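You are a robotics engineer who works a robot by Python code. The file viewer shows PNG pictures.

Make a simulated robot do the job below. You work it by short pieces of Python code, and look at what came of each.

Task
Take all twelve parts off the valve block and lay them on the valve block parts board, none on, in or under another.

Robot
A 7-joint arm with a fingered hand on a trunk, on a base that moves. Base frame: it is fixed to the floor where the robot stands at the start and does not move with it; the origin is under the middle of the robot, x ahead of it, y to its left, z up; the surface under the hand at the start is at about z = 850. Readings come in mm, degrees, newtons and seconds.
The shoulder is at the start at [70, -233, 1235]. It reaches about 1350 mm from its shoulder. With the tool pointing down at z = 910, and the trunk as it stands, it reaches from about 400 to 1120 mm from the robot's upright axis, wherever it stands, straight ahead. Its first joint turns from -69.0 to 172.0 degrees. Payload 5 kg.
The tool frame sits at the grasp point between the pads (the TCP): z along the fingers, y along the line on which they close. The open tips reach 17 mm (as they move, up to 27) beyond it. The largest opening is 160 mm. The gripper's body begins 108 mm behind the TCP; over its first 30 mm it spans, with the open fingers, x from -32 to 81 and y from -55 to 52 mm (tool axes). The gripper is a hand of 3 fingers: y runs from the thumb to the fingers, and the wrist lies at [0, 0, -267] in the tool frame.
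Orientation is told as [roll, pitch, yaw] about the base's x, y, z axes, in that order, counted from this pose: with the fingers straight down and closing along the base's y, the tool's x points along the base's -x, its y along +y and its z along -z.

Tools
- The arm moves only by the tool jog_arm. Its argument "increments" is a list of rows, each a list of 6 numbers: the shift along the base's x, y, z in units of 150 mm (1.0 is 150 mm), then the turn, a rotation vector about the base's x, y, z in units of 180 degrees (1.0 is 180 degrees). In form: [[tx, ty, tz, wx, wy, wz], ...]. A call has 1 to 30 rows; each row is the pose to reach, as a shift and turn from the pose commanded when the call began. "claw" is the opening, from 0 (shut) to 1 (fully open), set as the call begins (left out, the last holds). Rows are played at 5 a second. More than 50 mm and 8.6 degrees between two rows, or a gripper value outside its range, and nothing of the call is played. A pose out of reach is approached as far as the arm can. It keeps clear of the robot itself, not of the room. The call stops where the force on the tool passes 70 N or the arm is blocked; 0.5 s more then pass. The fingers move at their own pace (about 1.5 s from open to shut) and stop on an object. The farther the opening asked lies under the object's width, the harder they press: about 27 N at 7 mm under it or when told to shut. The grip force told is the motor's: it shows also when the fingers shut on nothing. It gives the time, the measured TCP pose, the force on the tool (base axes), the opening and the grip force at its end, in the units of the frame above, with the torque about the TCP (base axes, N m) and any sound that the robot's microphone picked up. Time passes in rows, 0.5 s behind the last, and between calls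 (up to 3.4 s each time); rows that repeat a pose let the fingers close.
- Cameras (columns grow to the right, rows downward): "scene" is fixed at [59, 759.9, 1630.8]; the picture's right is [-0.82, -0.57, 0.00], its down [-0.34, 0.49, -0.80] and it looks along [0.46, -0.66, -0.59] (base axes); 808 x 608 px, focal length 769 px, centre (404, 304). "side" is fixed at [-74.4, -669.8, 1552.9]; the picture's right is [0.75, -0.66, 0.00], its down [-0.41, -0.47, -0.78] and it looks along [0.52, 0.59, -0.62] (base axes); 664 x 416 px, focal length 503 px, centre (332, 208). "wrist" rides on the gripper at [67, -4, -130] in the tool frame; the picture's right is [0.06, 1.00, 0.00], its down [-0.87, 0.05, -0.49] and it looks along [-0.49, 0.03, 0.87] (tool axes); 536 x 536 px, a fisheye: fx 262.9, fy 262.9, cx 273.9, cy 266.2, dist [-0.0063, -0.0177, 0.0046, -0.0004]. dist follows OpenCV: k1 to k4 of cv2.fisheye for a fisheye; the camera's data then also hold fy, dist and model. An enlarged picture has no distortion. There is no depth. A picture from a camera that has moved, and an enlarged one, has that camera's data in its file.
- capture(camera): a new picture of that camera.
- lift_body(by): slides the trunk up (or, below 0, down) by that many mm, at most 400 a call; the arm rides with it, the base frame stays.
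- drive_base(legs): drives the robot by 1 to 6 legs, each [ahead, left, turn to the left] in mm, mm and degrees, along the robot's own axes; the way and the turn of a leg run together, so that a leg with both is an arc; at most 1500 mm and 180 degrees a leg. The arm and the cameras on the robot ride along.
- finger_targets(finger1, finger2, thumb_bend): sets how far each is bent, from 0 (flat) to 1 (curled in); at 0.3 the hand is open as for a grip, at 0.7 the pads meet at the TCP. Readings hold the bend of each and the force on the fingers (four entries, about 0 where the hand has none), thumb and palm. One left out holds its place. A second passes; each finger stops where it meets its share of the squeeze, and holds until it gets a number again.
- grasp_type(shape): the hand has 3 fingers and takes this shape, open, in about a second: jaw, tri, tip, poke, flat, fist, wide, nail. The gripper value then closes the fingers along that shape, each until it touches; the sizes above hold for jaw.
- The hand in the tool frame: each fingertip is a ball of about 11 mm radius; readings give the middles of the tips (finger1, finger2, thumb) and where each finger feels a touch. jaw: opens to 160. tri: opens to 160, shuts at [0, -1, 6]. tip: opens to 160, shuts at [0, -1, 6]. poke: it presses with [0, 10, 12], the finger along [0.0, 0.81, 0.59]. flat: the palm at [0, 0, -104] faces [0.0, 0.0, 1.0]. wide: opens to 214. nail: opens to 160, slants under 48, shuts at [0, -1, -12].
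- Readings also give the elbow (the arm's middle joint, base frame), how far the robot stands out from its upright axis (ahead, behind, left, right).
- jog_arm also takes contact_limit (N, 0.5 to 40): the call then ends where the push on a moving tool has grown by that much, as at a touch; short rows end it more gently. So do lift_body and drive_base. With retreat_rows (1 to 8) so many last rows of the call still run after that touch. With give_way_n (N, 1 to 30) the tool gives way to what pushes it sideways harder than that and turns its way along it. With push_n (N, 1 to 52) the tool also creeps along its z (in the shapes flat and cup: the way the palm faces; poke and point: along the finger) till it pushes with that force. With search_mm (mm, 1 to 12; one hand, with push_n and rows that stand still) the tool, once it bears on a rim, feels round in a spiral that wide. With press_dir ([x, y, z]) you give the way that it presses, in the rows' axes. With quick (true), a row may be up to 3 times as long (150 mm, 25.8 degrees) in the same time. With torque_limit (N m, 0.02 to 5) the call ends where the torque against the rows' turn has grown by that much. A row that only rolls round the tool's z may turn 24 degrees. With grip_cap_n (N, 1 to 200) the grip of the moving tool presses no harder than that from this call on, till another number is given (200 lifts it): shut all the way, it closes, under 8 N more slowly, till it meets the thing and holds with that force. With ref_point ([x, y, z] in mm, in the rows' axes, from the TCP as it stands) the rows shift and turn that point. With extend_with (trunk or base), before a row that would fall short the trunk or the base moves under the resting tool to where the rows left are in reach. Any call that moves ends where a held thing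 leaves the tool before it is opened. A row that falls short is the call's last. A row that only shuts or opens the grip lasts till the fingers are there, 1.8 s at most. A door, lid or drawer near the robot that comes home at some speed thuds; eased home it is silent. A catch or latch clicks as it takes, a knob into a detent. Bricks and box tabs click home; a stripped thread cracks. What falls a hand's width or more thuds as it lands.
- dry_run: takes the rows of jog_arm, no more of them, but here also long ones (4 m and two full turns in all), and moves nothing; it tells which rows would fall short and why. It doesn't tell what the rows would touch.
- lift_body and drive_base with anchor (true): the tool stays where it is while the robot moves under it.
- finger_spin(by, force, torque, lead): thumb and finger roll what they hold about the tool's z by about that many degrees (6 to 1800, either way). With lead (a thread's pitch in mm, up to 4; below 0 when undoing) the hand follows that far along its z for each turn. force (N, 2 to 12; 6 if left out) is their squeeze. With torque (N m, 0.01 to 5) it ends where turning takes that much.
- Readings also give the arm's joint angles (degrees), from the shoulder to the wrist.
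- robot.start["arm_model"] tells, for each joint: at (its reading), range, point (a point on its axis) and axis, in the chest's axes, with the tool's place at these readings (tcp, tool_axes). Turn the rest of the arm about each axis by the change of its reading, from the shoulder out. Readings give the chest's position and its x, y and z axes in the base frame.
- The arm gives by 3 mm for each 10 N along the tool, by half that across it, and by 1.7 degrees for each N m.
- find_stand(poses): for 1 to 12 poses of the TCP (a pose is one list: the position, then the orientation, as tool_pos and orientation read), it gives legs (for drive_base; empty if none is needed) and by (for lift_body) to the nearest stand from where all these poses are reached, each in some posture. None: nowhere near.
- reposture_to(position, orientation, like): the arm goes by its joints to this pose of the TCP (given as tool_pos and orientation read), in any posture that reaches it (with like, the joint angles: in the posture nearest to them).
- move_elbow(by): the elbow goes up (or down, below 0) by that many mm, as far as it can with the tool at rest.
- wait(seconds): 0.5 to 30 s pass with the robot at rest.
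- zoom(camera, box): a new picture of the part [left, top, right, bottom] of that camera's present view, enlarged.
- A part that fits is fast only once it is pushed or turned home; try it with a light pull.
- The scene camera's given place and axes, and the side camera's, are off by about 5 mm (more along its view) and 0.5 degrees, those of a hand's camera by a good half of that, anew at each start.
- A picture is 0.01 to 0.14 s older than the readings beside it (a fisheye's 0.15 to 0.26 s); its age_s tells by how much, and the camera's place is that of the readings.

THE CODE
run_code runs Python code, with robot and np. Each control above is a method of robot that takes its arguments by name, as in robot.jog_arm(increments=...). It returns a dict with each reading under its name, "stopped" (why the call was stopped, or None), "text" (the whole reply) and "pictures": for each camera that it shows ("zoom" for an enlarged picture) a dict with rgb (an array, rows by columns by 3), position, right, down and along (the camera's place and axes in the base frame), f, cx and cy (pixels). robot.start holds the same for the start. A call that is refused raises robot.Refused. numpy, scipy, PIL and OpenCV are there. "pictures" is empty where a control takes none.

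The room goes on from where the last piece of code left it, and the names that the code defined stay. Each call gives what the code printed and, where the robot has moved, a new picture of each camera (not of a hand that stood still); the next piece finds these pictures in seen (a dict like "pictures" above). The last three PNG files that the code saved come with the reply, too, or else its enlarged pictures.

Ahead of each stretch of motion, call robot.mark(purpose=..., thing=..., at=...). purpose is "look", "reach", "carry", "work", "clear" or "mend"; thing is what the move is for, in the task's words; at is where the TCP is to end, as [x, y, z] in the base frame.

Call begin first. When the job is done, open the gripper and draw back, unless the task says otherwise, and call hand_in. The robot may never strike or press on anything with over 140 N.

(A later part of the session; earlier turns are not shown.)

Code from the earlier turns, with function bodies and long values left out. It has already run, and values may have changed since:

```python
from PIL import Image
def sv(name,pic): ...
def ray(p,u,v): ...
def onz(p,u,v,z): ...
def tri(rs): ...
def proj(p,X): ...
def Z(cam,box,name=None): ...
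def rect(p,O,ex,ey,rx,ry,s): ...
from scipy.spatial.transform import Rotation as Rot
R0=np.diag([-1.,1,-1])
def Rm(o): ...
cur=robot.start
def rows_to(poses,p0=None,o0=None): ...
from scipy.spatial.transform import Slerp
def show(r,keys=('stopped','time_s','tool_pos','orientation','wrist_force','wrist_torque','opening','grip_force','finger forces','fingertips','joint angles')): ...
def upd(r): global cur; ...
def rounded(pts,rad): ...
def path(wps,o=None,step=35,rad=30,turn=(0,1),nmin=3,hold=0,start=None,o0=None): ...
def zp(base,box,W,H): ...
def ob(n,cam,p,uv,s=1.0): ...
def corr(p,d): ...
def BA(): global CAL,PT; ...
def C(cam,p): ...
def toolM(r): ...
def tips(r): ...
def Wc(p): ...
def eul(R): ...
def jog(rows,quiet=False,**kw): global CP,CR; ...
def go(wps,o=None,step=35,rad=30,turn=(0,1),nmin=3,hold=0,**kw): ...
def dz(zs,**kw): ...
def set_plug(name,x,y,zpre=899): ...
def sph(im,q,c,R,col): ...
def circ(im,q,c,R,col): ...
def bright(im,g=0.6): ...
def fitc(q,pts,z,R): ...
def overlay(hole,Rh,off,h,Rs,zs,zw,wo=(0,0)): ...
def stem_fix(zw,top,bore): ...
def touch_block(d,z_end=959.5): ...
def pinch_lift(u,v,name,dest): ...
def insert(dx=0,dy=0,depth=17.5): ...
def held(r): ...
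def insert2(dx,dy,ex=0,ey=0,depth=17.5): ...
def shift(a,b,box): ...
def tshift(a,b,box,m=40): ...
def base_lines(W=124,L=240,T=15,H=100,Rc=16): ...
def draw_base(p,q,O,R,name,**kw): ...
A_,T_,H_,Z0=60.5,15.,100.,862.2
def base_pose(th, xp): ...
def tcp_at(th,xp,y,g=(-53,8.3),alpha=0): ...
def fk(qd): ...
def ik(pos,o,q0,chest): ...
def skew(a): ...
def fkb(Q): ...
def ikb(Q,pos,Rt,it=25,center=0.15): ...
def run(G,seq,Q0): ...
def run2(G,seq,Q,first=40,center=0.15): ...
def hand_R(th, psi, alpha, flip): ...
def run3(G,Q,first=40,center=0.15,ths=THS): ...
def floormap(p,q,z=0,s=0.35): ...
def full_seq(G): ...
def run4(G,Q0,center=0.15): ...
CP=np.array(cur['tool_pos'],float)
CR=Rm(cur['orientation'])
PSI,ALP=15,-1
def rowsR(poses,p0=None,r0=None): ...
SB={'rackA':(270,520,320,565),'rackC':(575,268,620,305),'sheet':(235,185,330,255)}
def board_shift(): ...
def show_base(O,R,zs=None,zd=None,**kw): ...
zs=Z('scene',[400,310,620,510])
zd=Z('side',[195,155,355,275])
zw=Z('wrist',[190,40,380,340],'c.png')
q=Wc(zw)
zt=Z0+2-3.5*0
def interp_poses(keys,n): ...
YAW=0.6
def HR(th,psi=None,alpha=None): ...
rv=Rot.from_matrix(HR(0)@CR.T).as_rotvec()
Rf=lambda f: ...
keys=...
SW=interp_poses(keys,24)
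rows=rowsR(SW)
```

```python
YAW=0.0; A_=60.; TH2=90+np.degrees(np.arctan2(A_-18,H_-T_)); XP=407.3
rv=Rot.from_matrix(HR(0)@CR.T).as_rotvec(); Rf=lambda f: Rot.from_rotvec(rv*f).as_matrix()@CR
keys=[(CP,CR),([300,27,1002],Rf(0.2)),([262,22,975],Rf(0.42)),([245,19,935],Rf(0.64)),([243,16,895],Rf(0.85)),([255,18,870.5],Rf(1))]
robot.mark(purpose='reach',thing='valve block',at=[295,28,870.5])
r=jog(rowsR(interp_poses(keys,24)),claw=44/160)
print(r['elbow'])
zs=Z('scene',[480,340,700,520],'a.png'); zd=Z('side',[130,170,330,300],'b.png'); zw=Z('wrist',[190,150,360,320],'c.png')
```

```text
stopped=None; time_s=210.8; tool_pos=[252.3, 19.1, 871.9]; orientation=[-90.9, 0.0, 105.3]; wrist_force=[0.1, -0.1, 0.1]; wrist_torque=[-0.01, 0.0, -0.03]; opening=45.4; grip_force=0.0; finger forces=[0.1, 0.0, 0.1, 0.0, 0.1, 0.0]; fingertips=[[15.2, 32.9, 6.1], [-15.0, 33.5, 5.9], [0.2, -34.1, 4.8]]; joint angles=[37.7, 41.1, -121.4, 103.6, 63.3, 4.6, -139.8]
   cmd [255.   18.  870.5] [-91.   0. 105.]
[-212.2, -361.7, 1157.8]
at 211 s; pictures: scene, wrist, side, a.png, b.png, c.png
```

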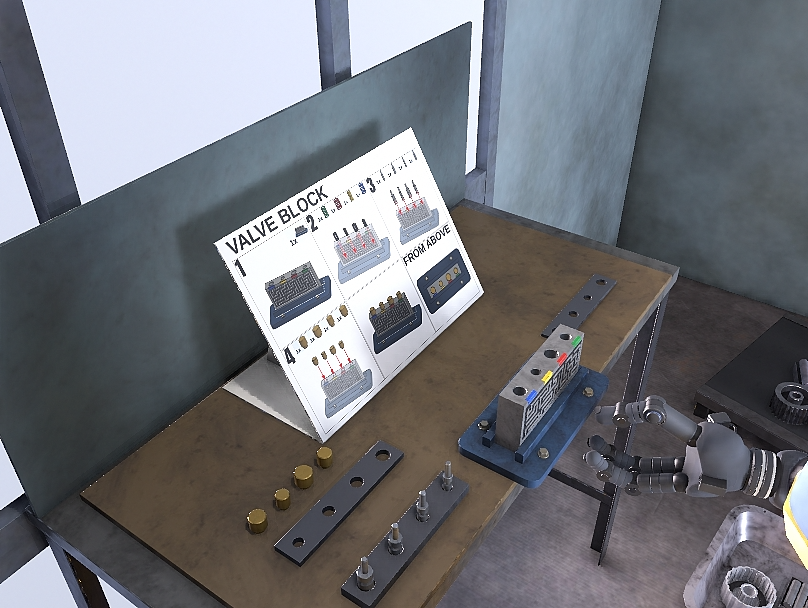

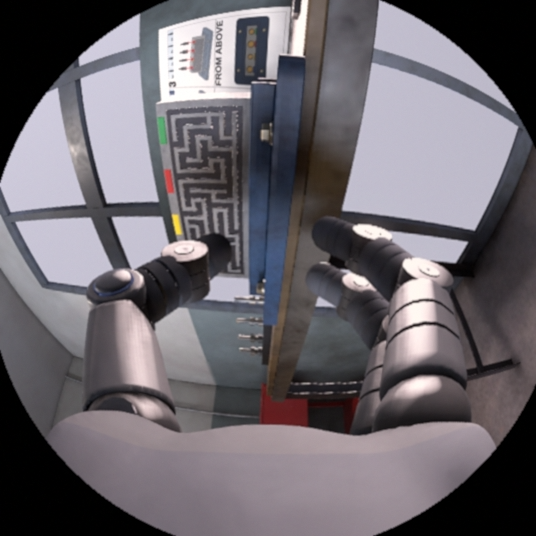

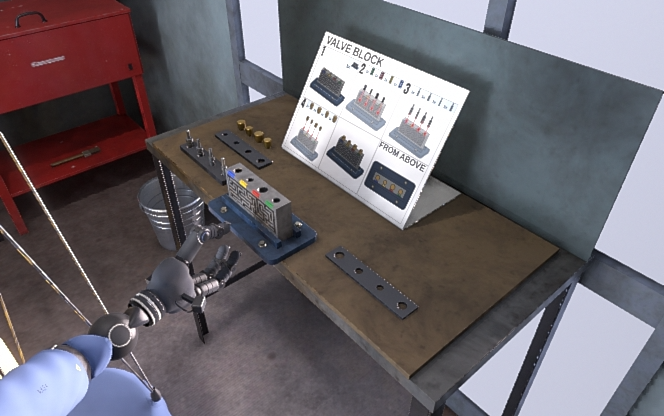

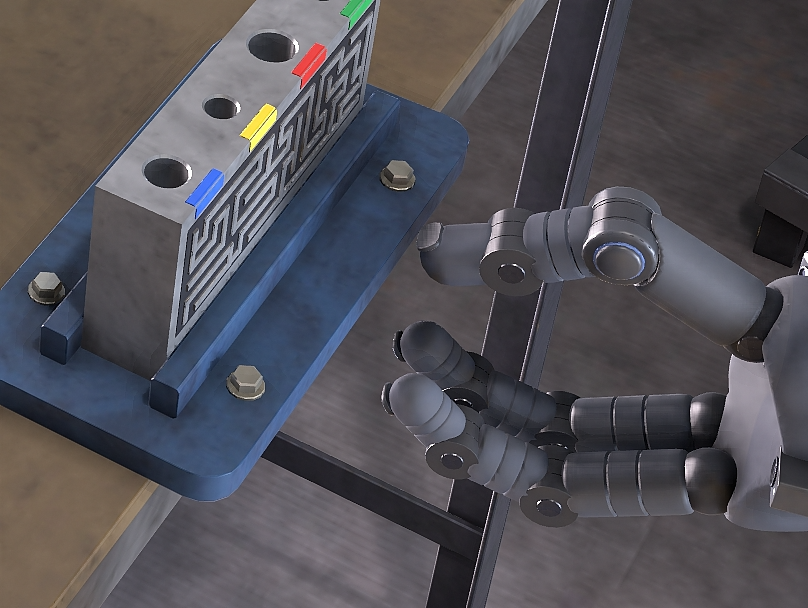

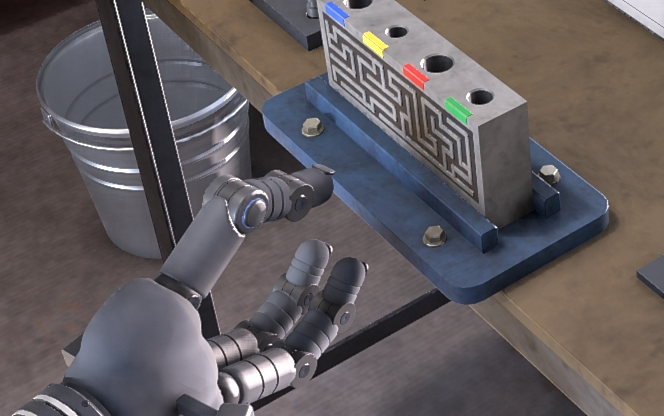

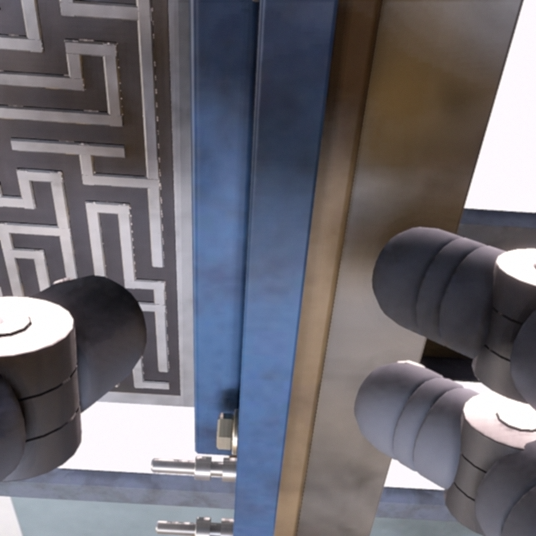

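```python
def onx(q,u,v,x):
    o,d=ray(q,u,v); return o+d*(x-o[0])/d[0]
q=Wc(zw)
print('rim top',onx(q,246,250,287.3),onx(q,238,470,287.3),'rim bottom',onx(q,306,250,287.3),onx(q,281,470,287.3))
print('board bottom',onx(q,338,250,316.8),'table bottom',onx(q,485,130,317))
T=CR@R0; im=zw['rgb'].copy()
for c in CP+np.array(cur['fingertips'])@T.T: sph(im,q,c,11,(0,255,0))
Image.fromarray(im).save('a.png')
for cam,p,nm in (('scene',zs,'b.png'),('side',zd,'c.png')):
    im=p['rgb'].copy()
    for c in tips(cur): sph(im,C(cam,p),c+[0,0,3.6],11,(0,255,0))
    Image.fromarray(im).save(nm)
```

```text
rim top [287.3  17.1 875.3] [287.3  99.9 874.7] rim bottom [287.3  16.  861.3] [287.3  98.6 861.3]
board bottom [316.8  35.8 850.3] table bottom [317.   -2.2 818.8]
at 211 s; pictures: a.png, b.png, c.png
```

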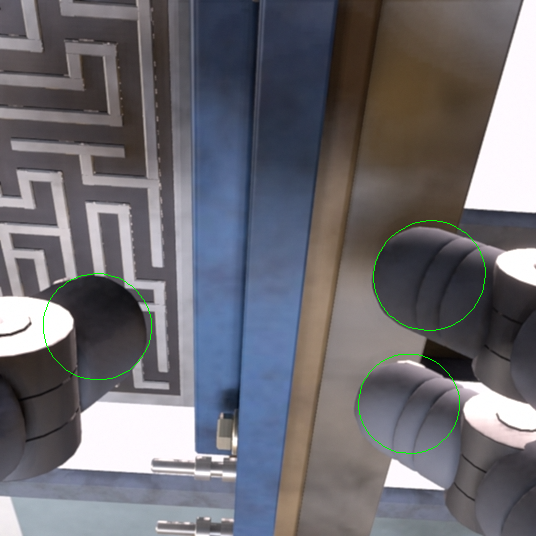

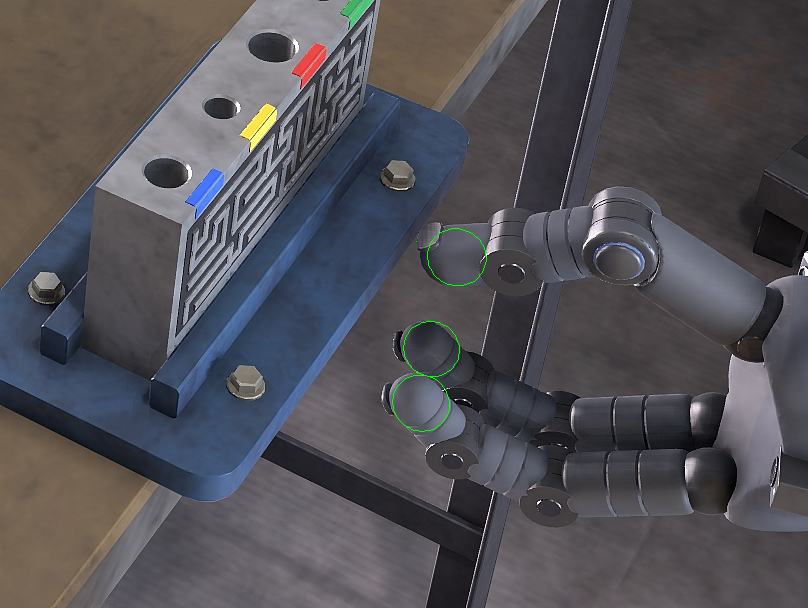

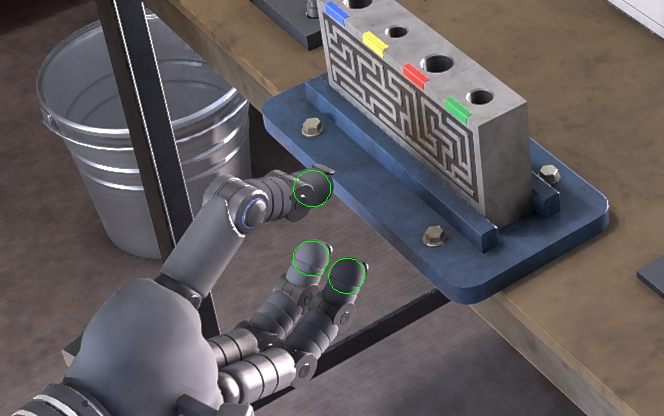

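```python
T_=14.; TH2=90+np.degrees(np.arctan2(A_-18,H_-T_))
r=go([[283,25.5,867.8]],step=10,claw=27/160)
r=jog([[x/150,x*0.27/150,0,0,0,0] for x in (3,6,8.5,10.5,12,13)],contact_limit=3)
zs=Z('scene',[520,370,660,490],'a.png'); zd=Z('side',[190,190,290,270],'b.png'); zw=Z('wrist',[215,170,345,300],'c.png')
```

```text
stopped=None; time_s=212.1; tool_pos=[283.0, 27.9, 867.4]; orientation=[-90.9, 0.0, 105.2]; wrist_force=[-0.3, 0.5, 0.2]; wrist_torque=[-0.02, -0.03, 0.02]; opening=27.9; grip_force=0.0; finger forces=[0.0, 0.0, 0.1, 0.1, 0.0, 0.0]; fingertips=[[14.2, 22.5, 5.8], [-14.5, 23.3, 5.7], [-0.1, -24.2, 3.4]]; joint angles=[38.3, 38.7, -120.4, 101.7, 62.5, 2.9, -138.7]
   cmd [283.   25.5 867.8] [-91.   0. 105.]
stopped=stopped in row 6: the force on the tool changed by as much as was asked; the commanded pose now lies on the row's line, as far along as the tool got; time_s=213.7; tool_pos=[290.5, 29.6, 866.7]; orientation=[-90.8, -0.1, 105.3]; wrist_force=[-1.2, 0.0, -0.9]; wrist_torque=[0.0, 0.03, -0.07]; opening=28.0; grip_force=0.0; finger forces=[1.3, 0.1, 0.0, 0.1, 0.0, 0.0]; fingertips=[[14.4, 24.2, 6.6], [-15.2, 24.4, 6.5], [0.2, -25.8, 4.7]]; joint angles=[38.4, 38.3, -119.9, 101.3, 61.9, 2.4, -138.5]
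   > touch: [[21.0, 22.4, 18.0], -, -]
   cmd [291.   27.7 867.8] [-91.   0. 105.]
at 214 s; pictures: scene, wrist, side, a.png, b.png, c.png
```

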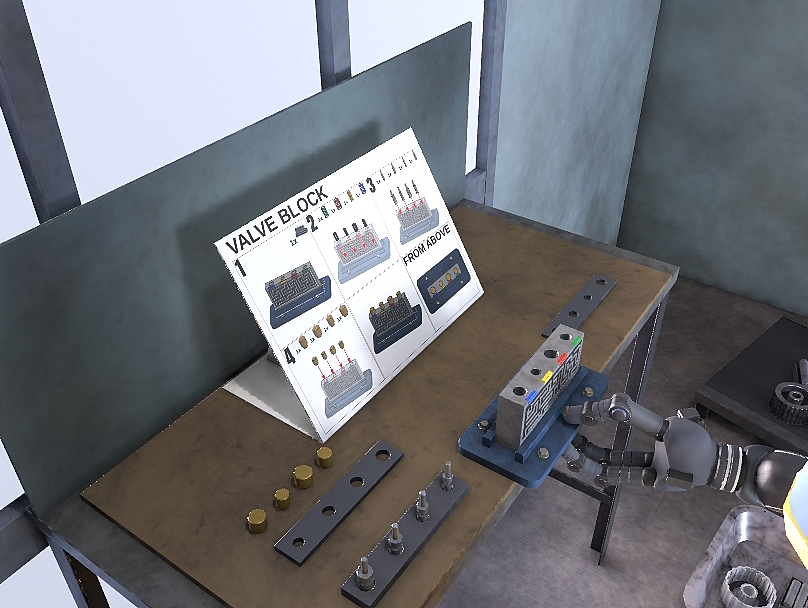

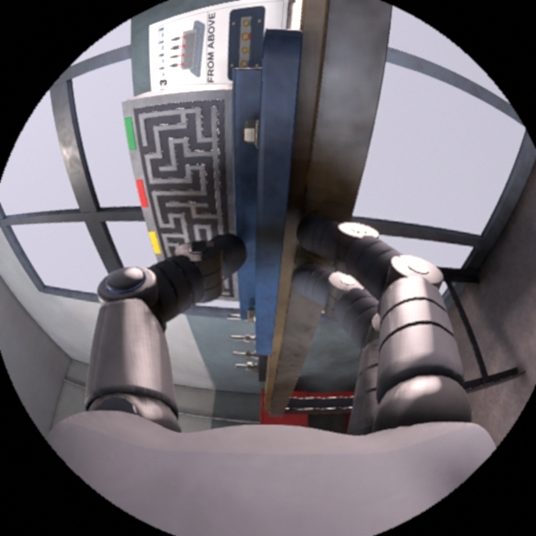

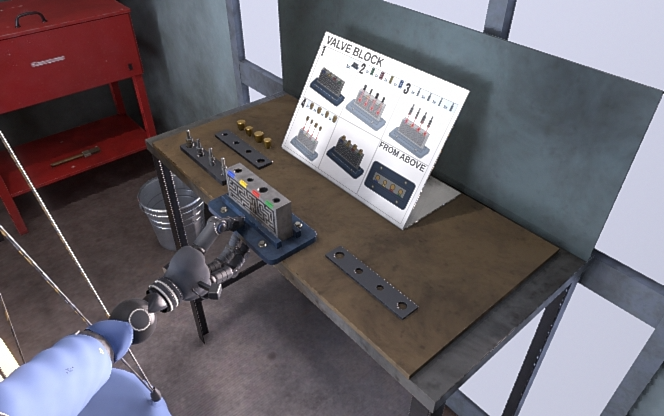

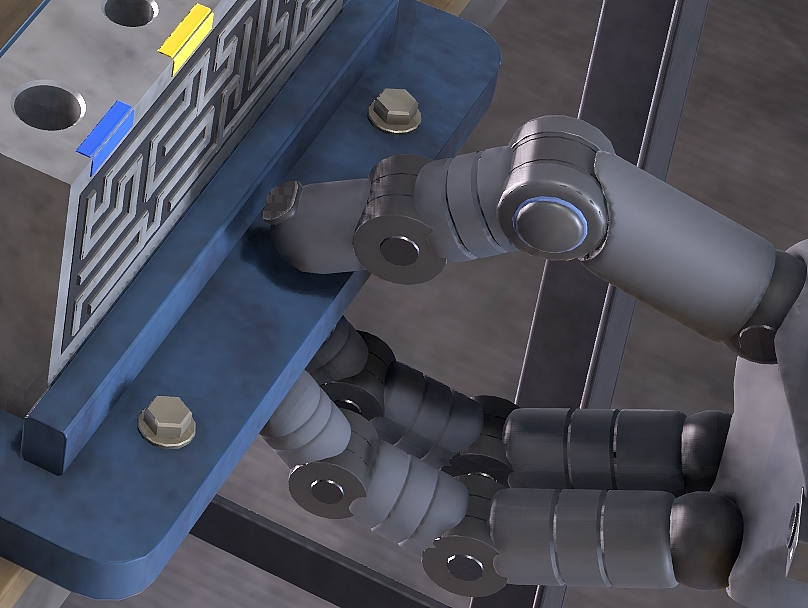

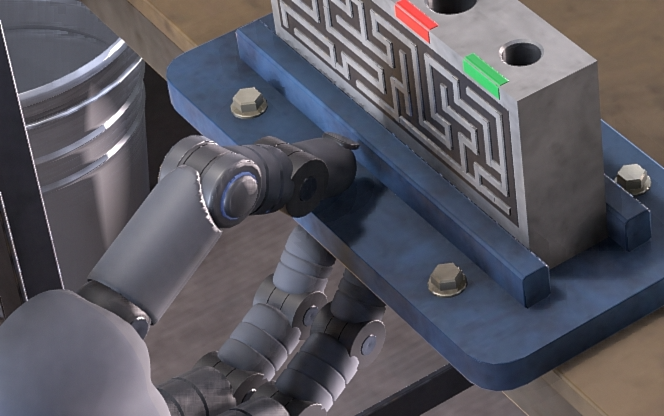

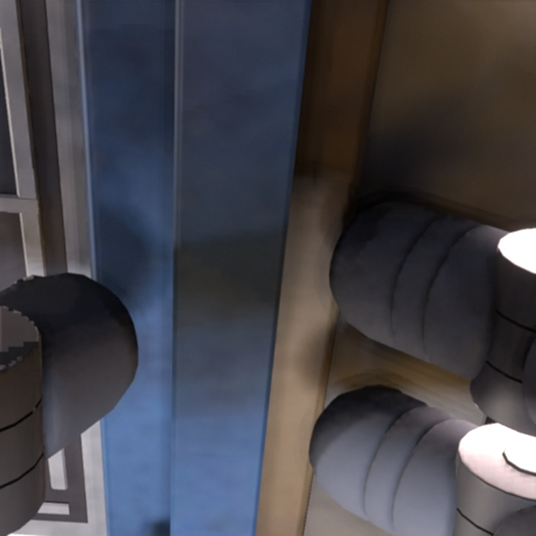

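```python
r=jog([[-0.7/150,0,0.7/150,0,0,0]]*5,claw=0,grip_cap_n=200)
print(tips(r))
zs=Z('scene',[520,370,660,490],'a.png'); zd=Z('side',[190,190,290,270],'b.png'); zw=Z('wrist',[215,170,345,300],'c.png')
```

```text
stopped=None; time_s=215.5; tool_pos=[291.6, 29.6, 870.2]; orientation=[-91.0, 0.1, 105.2]; wrist_force=[1.9, 0.2, 2.7]; wrist_torque=[-0.03, 0.0, -0.01]; opening=10.8; grip_force=26.7; finger forces=[9.9, 12.5, 0.0, 0.0, 24.5, 0.1]; fingertips=[[14.1, 15.6, 5.9], [-15.3, 16.5, 5.9], [0.0, -14.5, 4.1]]; joint angles=[38.5, 38.4, -119.9, 101.6, 61.9, 2.4, -138.7]
   > touch: [[14.7, 7.8, 4.8], [-14.5, 7.8, 6.0], [-0.1, -6.6, 4.0]]
   cmd [290.3  27.7 868.5] [-91.   0. 105.]
[[301.3  17.6 854.7]
 [293.6  46.  853.8]
 [295.3  30.6 884.8]]
at 216 s; pictures: scene, wrist, side, a.png, b.png, c.png
```

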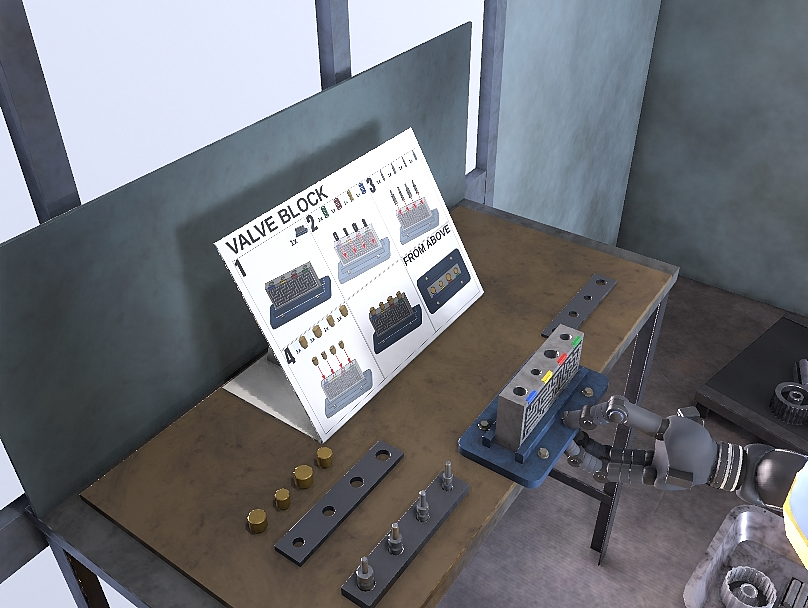

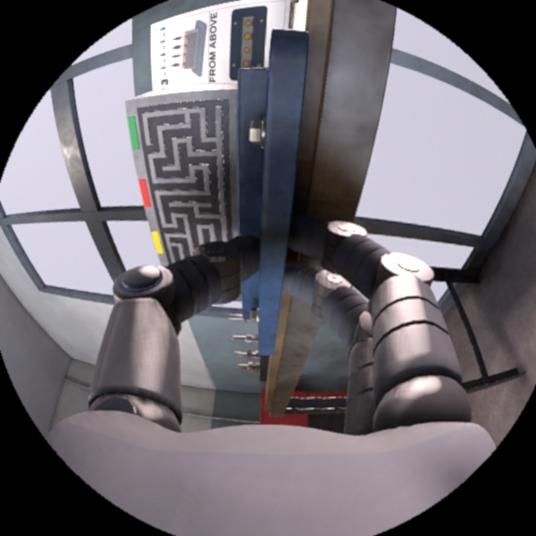

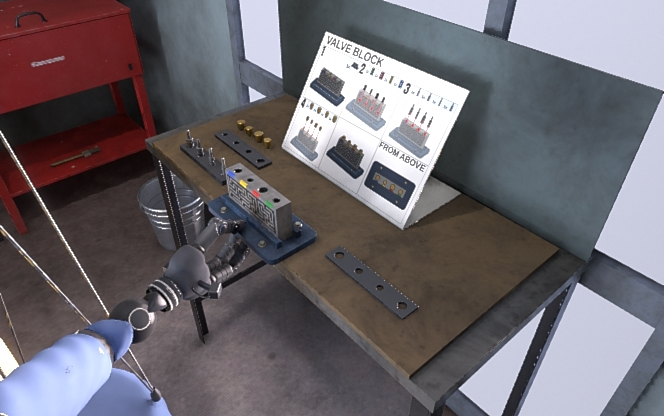

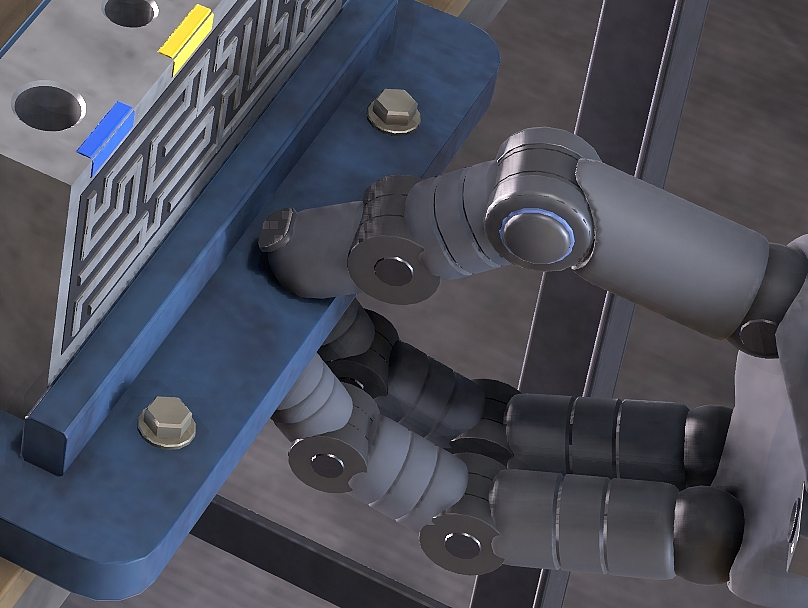

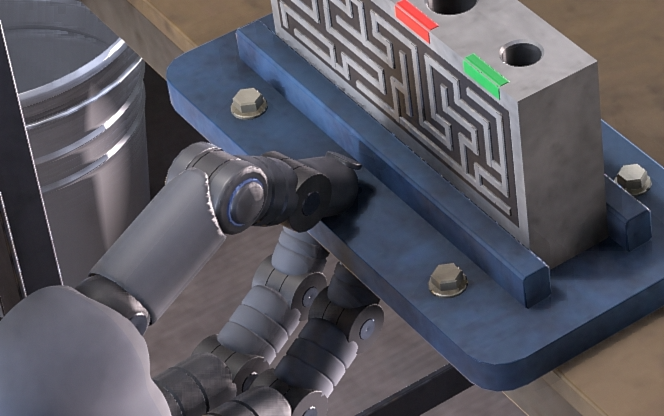

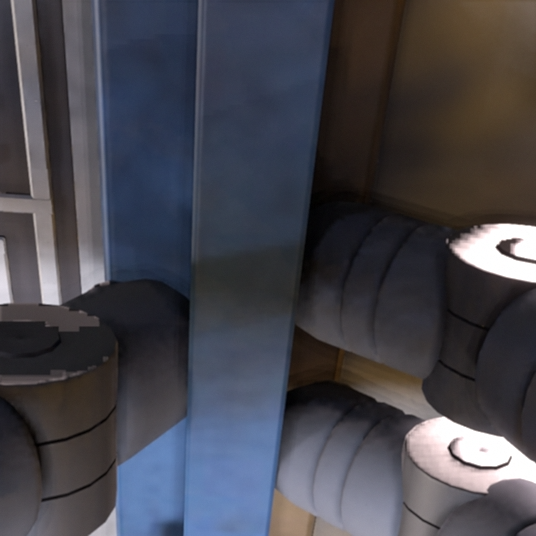

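```python
qs=C('scene',zs); print('thumb',onz(qs,305,262,888.4),'rim',onz(qs,335,322,879.8),onz(qs,230,462,879.8),'rail foot',onz(qs,200,305,879.8))
o_,R_=base_pose(0,XP); GRIP=CP[[0,2]]-o_; YG=CP[1]; RG=CR.copy(); TH=0.; print('grip',GRIP)
def arc_pose(th,dr=0.,dx=0.):
    o,R=base_pose(max(th,0),XP); p=o+R@(GRIP+[dr,0])
    if th<0: p=p+[0,th*2.]
    return np.array([p[0]+dx,YG,p[1]]),Rot.from_euler('y',max(th,0),degrees=True).as_matrix()@RG
def arc_to(th1,step=3.,dr0=0.,dr1=0.,hold=0,**kw):
    global TH
    n=max(3,int(np.ceil(abs(th1-TH)/step))); t=np.arange(1,n+1)/n; u=0.6*t+0.4*(3*t**2-2*t**3)
    rows=rowsR([arc_pose(TH+(th1-TH)*k,dr0+(dr1-dr0)*k) for k in u]); rows+=[rows[-1]]*hold
    r=jog(rows,**kw)
    TH=float(Rot.from_matrix(CR@RG.T).as_rotvec(degrees=True)[1]) if r['stopped'] else th1
    F=np.array(r['wrist_force']); a=np.radians(TH)
    print('   th',round(TH,1),'normal',round(F[0]*np.sin(a)+F[2]*np.cos(a),1),'inward',round(F[0]*np.cos(a)-F[2]*np.sin(a),1),'side',F[1])
    return r
print(robot.dry_run(increments=rowsR([arc_pose(t) for t in list(range(0,126,6))]+[arc_pose(t) for t in (100,80,60,40,20,0)]))['text'])
robot.mark(purpose='work',thing='valve block',at=list(map(float,arc_pose(TH2)[0])))
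r=arc_to(9,step=1.5,hold=2)
zs=Z('scene',[440,300,680,510],'a.png'); zw=Z('wrist',[215,170,345,300],'c.png')
```

```text
thumb [296.7  34.6 888.4] rim [283.6  41.9 879.8] [285.1 101.5 879.8] rail foot [315.6  56.3 879.8]
grip [-57.    6.3]
every row is in reach
fingertips at the last pose, as now bent (base frame): [[301.0, 17.0, 853.0], [294.0, 46.0, 853.0], [295.0, 31.0, 883.0]]
stopped=None; time_s=217.4; tool_pos=[292.7, 28.6, 880.4]; orientation=[-81.7, -2.3, 104.7]; wrist_force=[-2.1, -3.7, -27.0]; wrist_torque=[-0.19, 0.26, 0.01]; opening=10.7; grip_force=27.1; finger forces=[17.1, 21.5, 0.0, 0.0, 11.1, 0.0]; fingertips=[[15.4, 25.2, 6.2], [-15.3, 25.6, 9.3], [-0.1, -4.0, 1.3]]; joint angles=[42.2, 41.4, -120.3, 109.6, 54.5, -8.0, -138.9]
   > touch: [[15.5, 18.4, 6.1], [-15.1, 19.0, 8.2], [-0.4, 4.9, 1.9]]
   cmd [292.7  27.7 886.7] [-82.3  -2.3 104.8]
   th 9 normal -27.0 inward 2.1 side -3.7
at 217 s; pictures: scene, wrist, side, a.png, c.png
```

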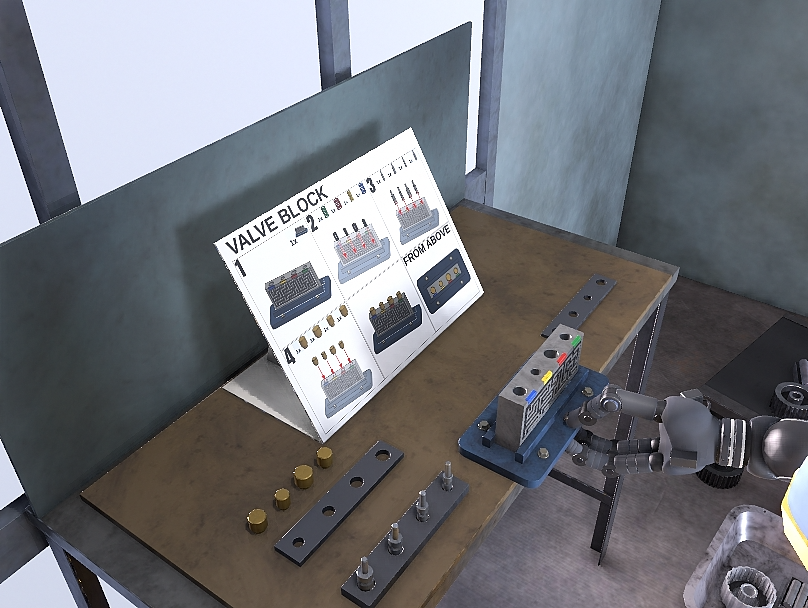

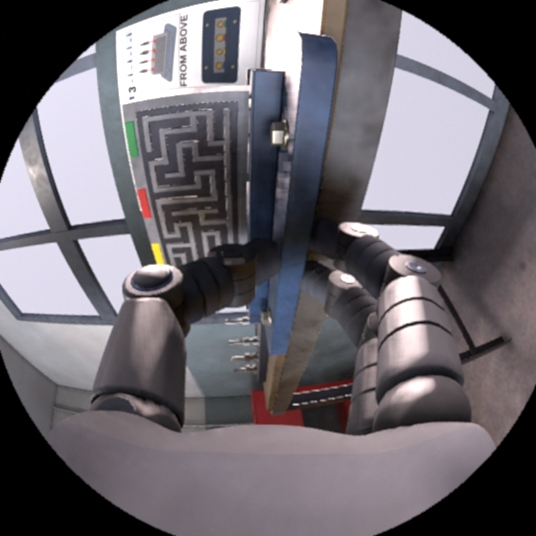

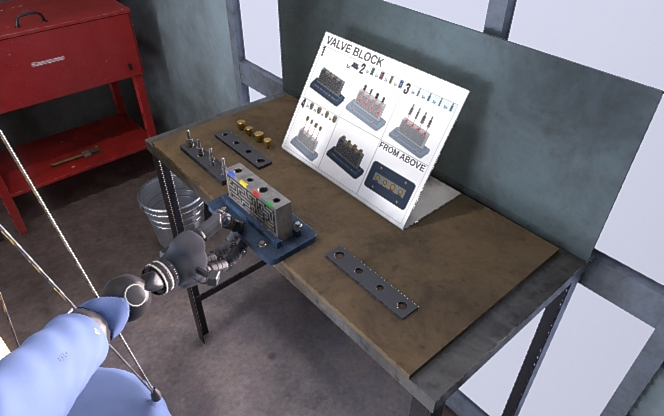

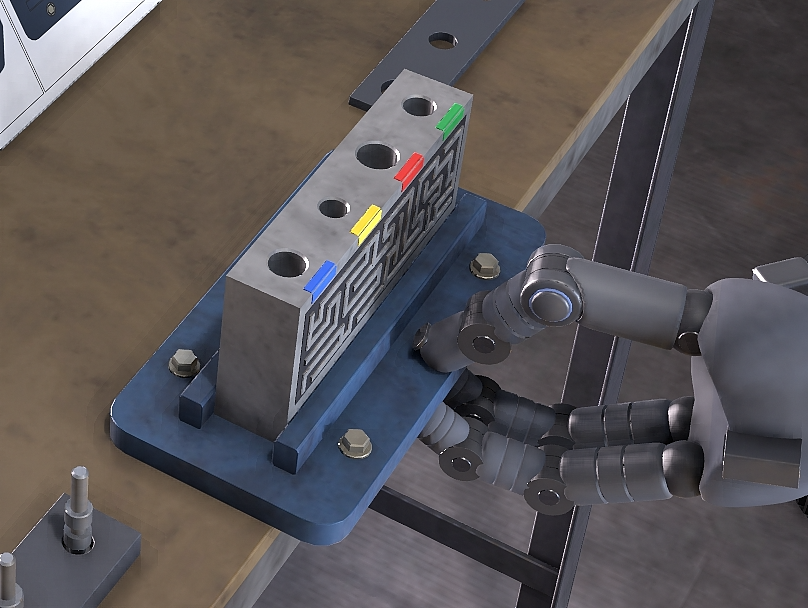

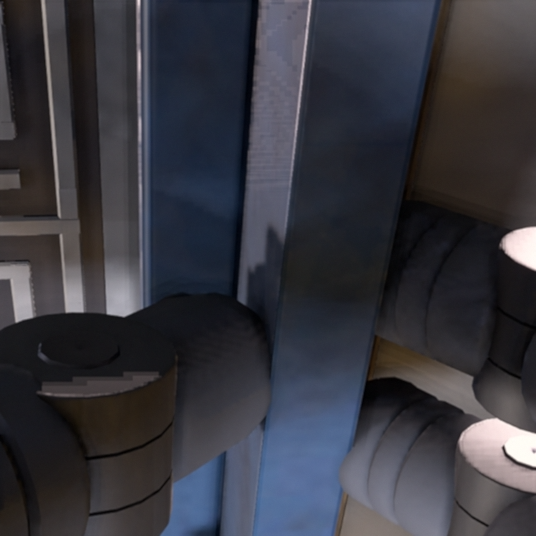

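```python
ref6=Z('scene',[480,400,600,500]); bx=(340,280,440,370)
for k in range(5):
    r=jog([[0,0,z/150,0,0,0] for z in (1.5,3,4,4,4)])
    n6=Z('scene',[480,400,600,500],'a.png'); s=tshift(ref6['rgb'],n6['rgb'],bx); print('  bolt shift',s)
    if s[1]<-3 or abs(r['wrist_force'][2])>44: break
zw=Z('wrist',[235,170,365,300],'c.png')
```

```text
stopped=None; time_s=218.7; tool_pos=[291.1, 28.9, 890.2]; orientation=[-81.5, -2.3, 104.8]; wrist_force=[-1.9, -1.9, -27.3]; wrist_torque=[-0.18, 0.29, 0.0]; opening=11.7; grip_force=26.8; finger forces=[17.8, 20.9, 0.1, 0.0, 11.1, 0.1]; fingertips=[[15.4, 25.9, 7.6], [-15.3, 25.6, 9.3], [-0.7, -3.2, -0.1]]; joint angles=[42.7, 41.9, -120.1, 110.9, 54.1, -8.6, -139.2]
   > touch: [[14.9, 19.3, 6.9], [-14.6, 19.2, 9.4], [-0.2, 5.0, 1.0]]
   cmd [292.7  27.7 890.7] [-82.3  -2.3 104.8]
  bolt shift (-6.83, -30.85, 0.82)
at 219 s; pictures: scene, wrist, side, a.png, c.png
```

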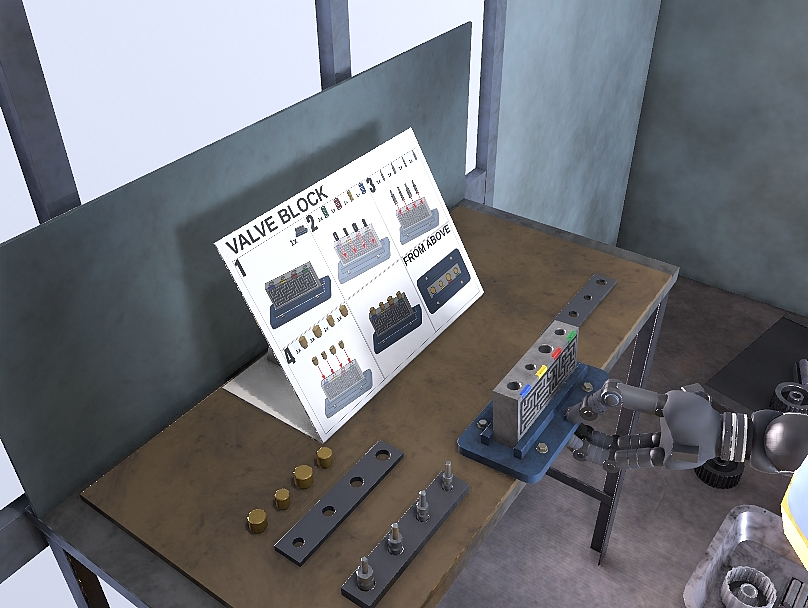

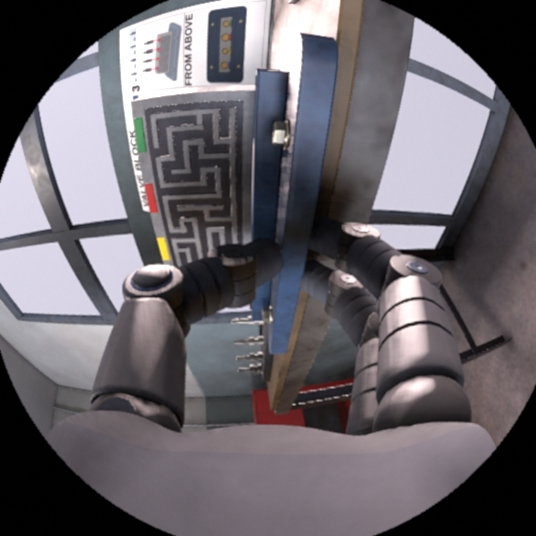

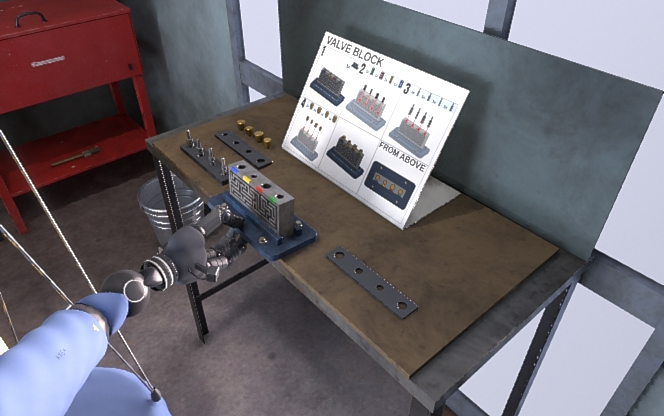

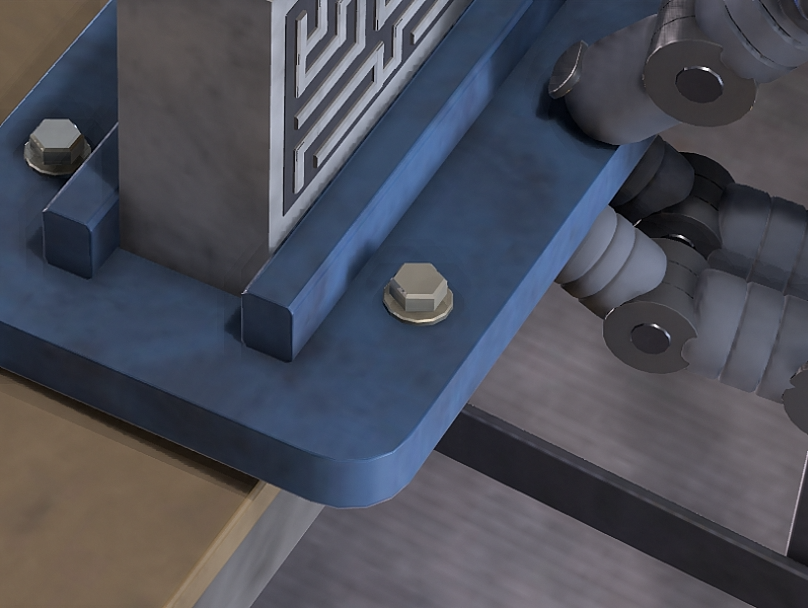

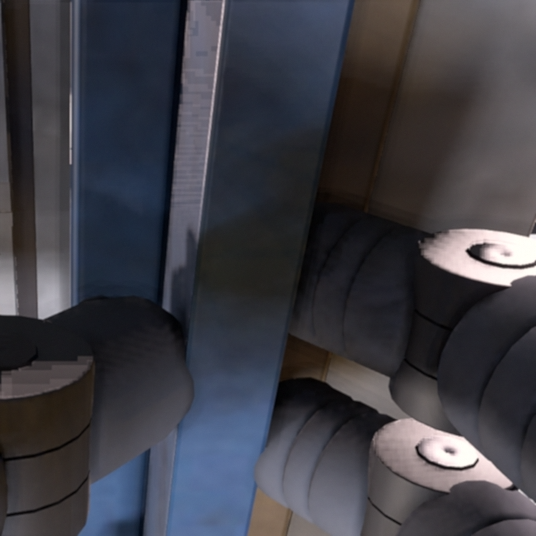

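```python
TH=11.
r=arc_to(32,step=2.2,dr0=0,dr1=0.7,hold=2)
zs=Z('scene',[420,270,680,500]); zd=Z('side',[170,130,370,280]); zw=Z('wrist',[225,170,355,300],'c.png')
def show_tilt(th,xp,zs,zd,y=29,yaw=0):
    o,_=base_pose(th,xp); show_base([o[0],y,o[1]],Rm([0,th,yaw]),zs,zd,T=14)
show_tilt(28,406,zs,zd)
```

```text
stopped=None; time_s=221.1; tool_pos=[310.1, 28.0, 929.9]; orientation=[-59.8, -7.7, 102.9]; wrist_force=[-3.9, -0.1, -20.0]; wrist_torque=[-0.13, 0.1, 0.05]; opening=11.6; grip_force=27.4; finger forces=[15.1, 17.9, 0.1, 0.1, 14.0, 0.0]; fingertips=[[15.4, 25.9, 7.6], [-15.3, 25.6, 9.3], [-0.7, -3.2, -0.1]]; joint angles=[56.7, 44.8, -119.4, 123.8, 28.4, -34.4, -121.3]
   > touch: [[15.2, 17.2, 7.6], [-15.2, 18.9, 7.9], [-0.1, 4.9, 0.9]]
   cmd [312.   27.7 929.2] [-59.9  -7.9 102.8]
   th 32 normal -19.0 inward 7.3 side -0.1
at 221 s; pictures: scene, wrist, side, c.png, a.png, b.png
```

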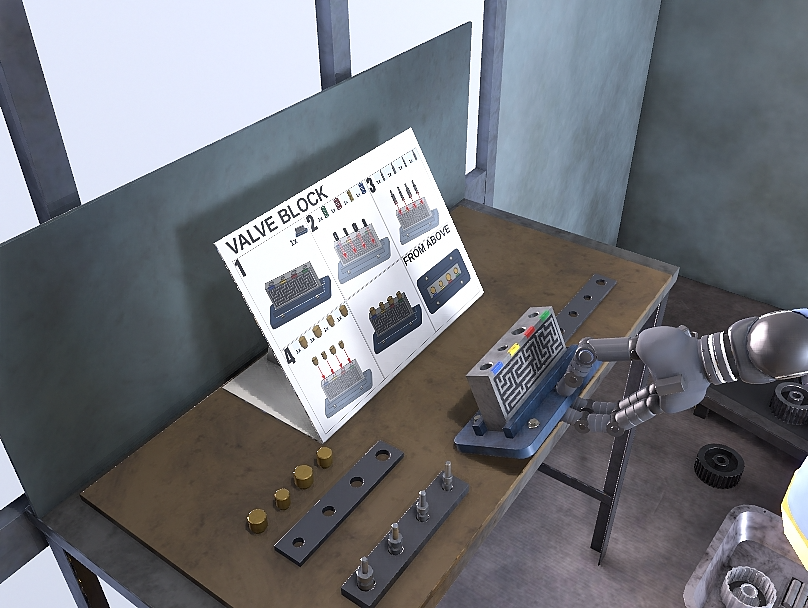

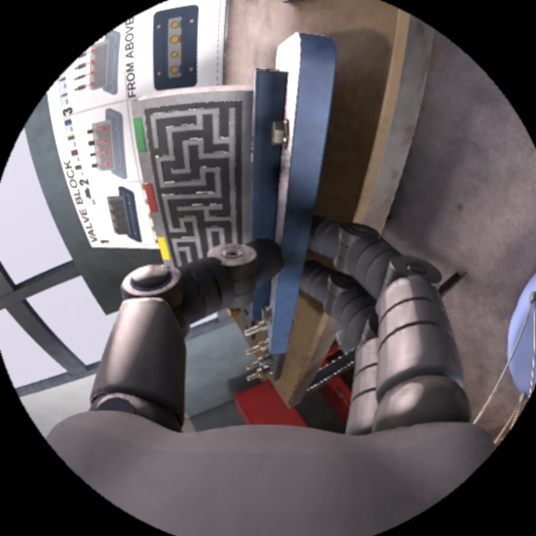

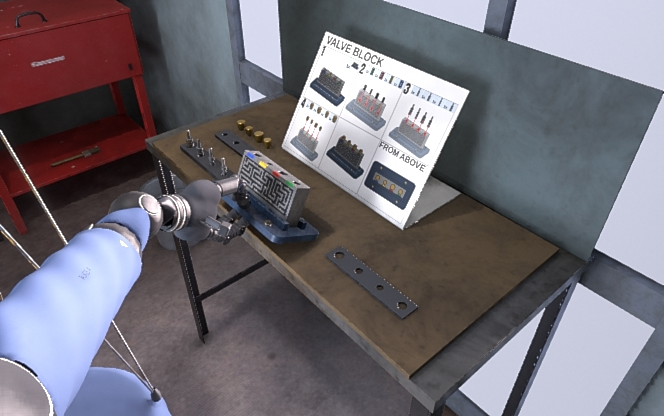

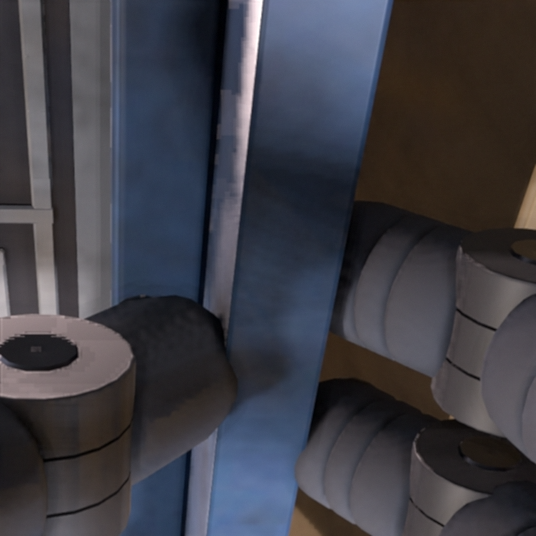

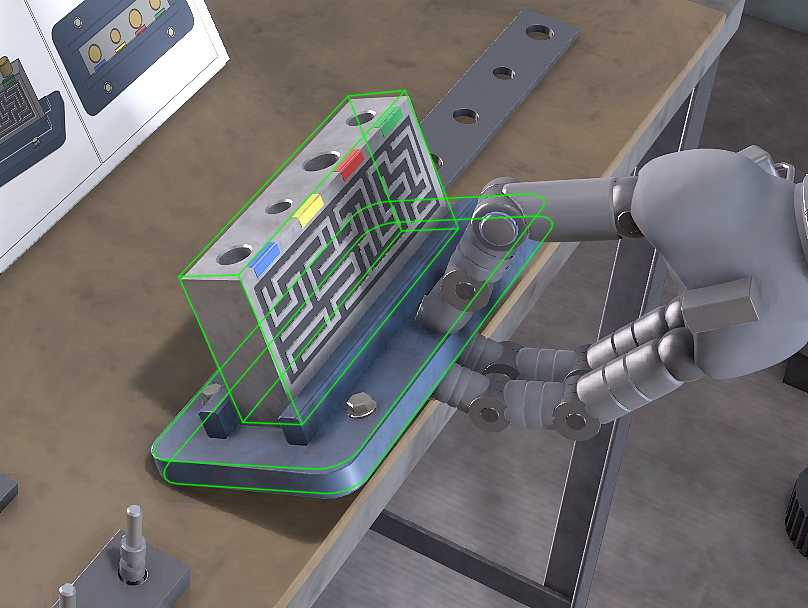

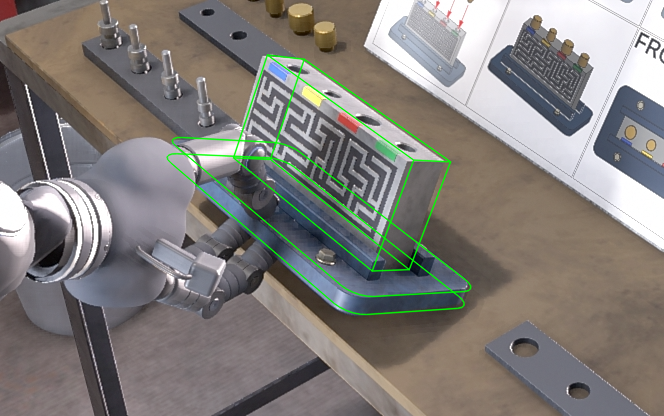

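```python
r=arc_to(58,step=2.6,dr0=0.7,dr1=3.2,hold=2)
zs=Z('scene',[400,270,660,500]); zd=Z('side',[190,120,390,270]); zw=Z('wrist',[225,170,355,300],'c.png')
show_tilt(55,406,zs,zd)
```

```text
stopped=None; time_s=223.6; tool_pos=[352.3, 30.1, 968.0]; orientation=[-33.8, -13.0, 98.4]; wrist_force=[-1.6, -5.0, -3.9]; wrist_torque=[-0.08, 0.06, 0.06]; opening=11.4; grip_force=27.1; finger forces=[11.8, 14.6, 0.0, 0.0, 22.5, 0.0]; fingertips=[[14.7, 23.2, 6.9], [-15.3, 23.6, 8.8], [0.5, -7.0, 0.1]]; joint angles=[79.6, 35.4, -115.7, 123.9, -27.6, -35.2, -61.8]
   > touch: [[14.3, 14.5, 7.9], [-15.2, 15.1, 9.6], [-0.3, 0.8, 2.2]]
   cmd [352.4  27.7 962. ] [-33.9 -12.7  98.1]
   th 58 normal -3.4 inward 2.5 side -5.0
at 224 s; pictures: scene, wrist, side, c.png, a.png, b.png
```

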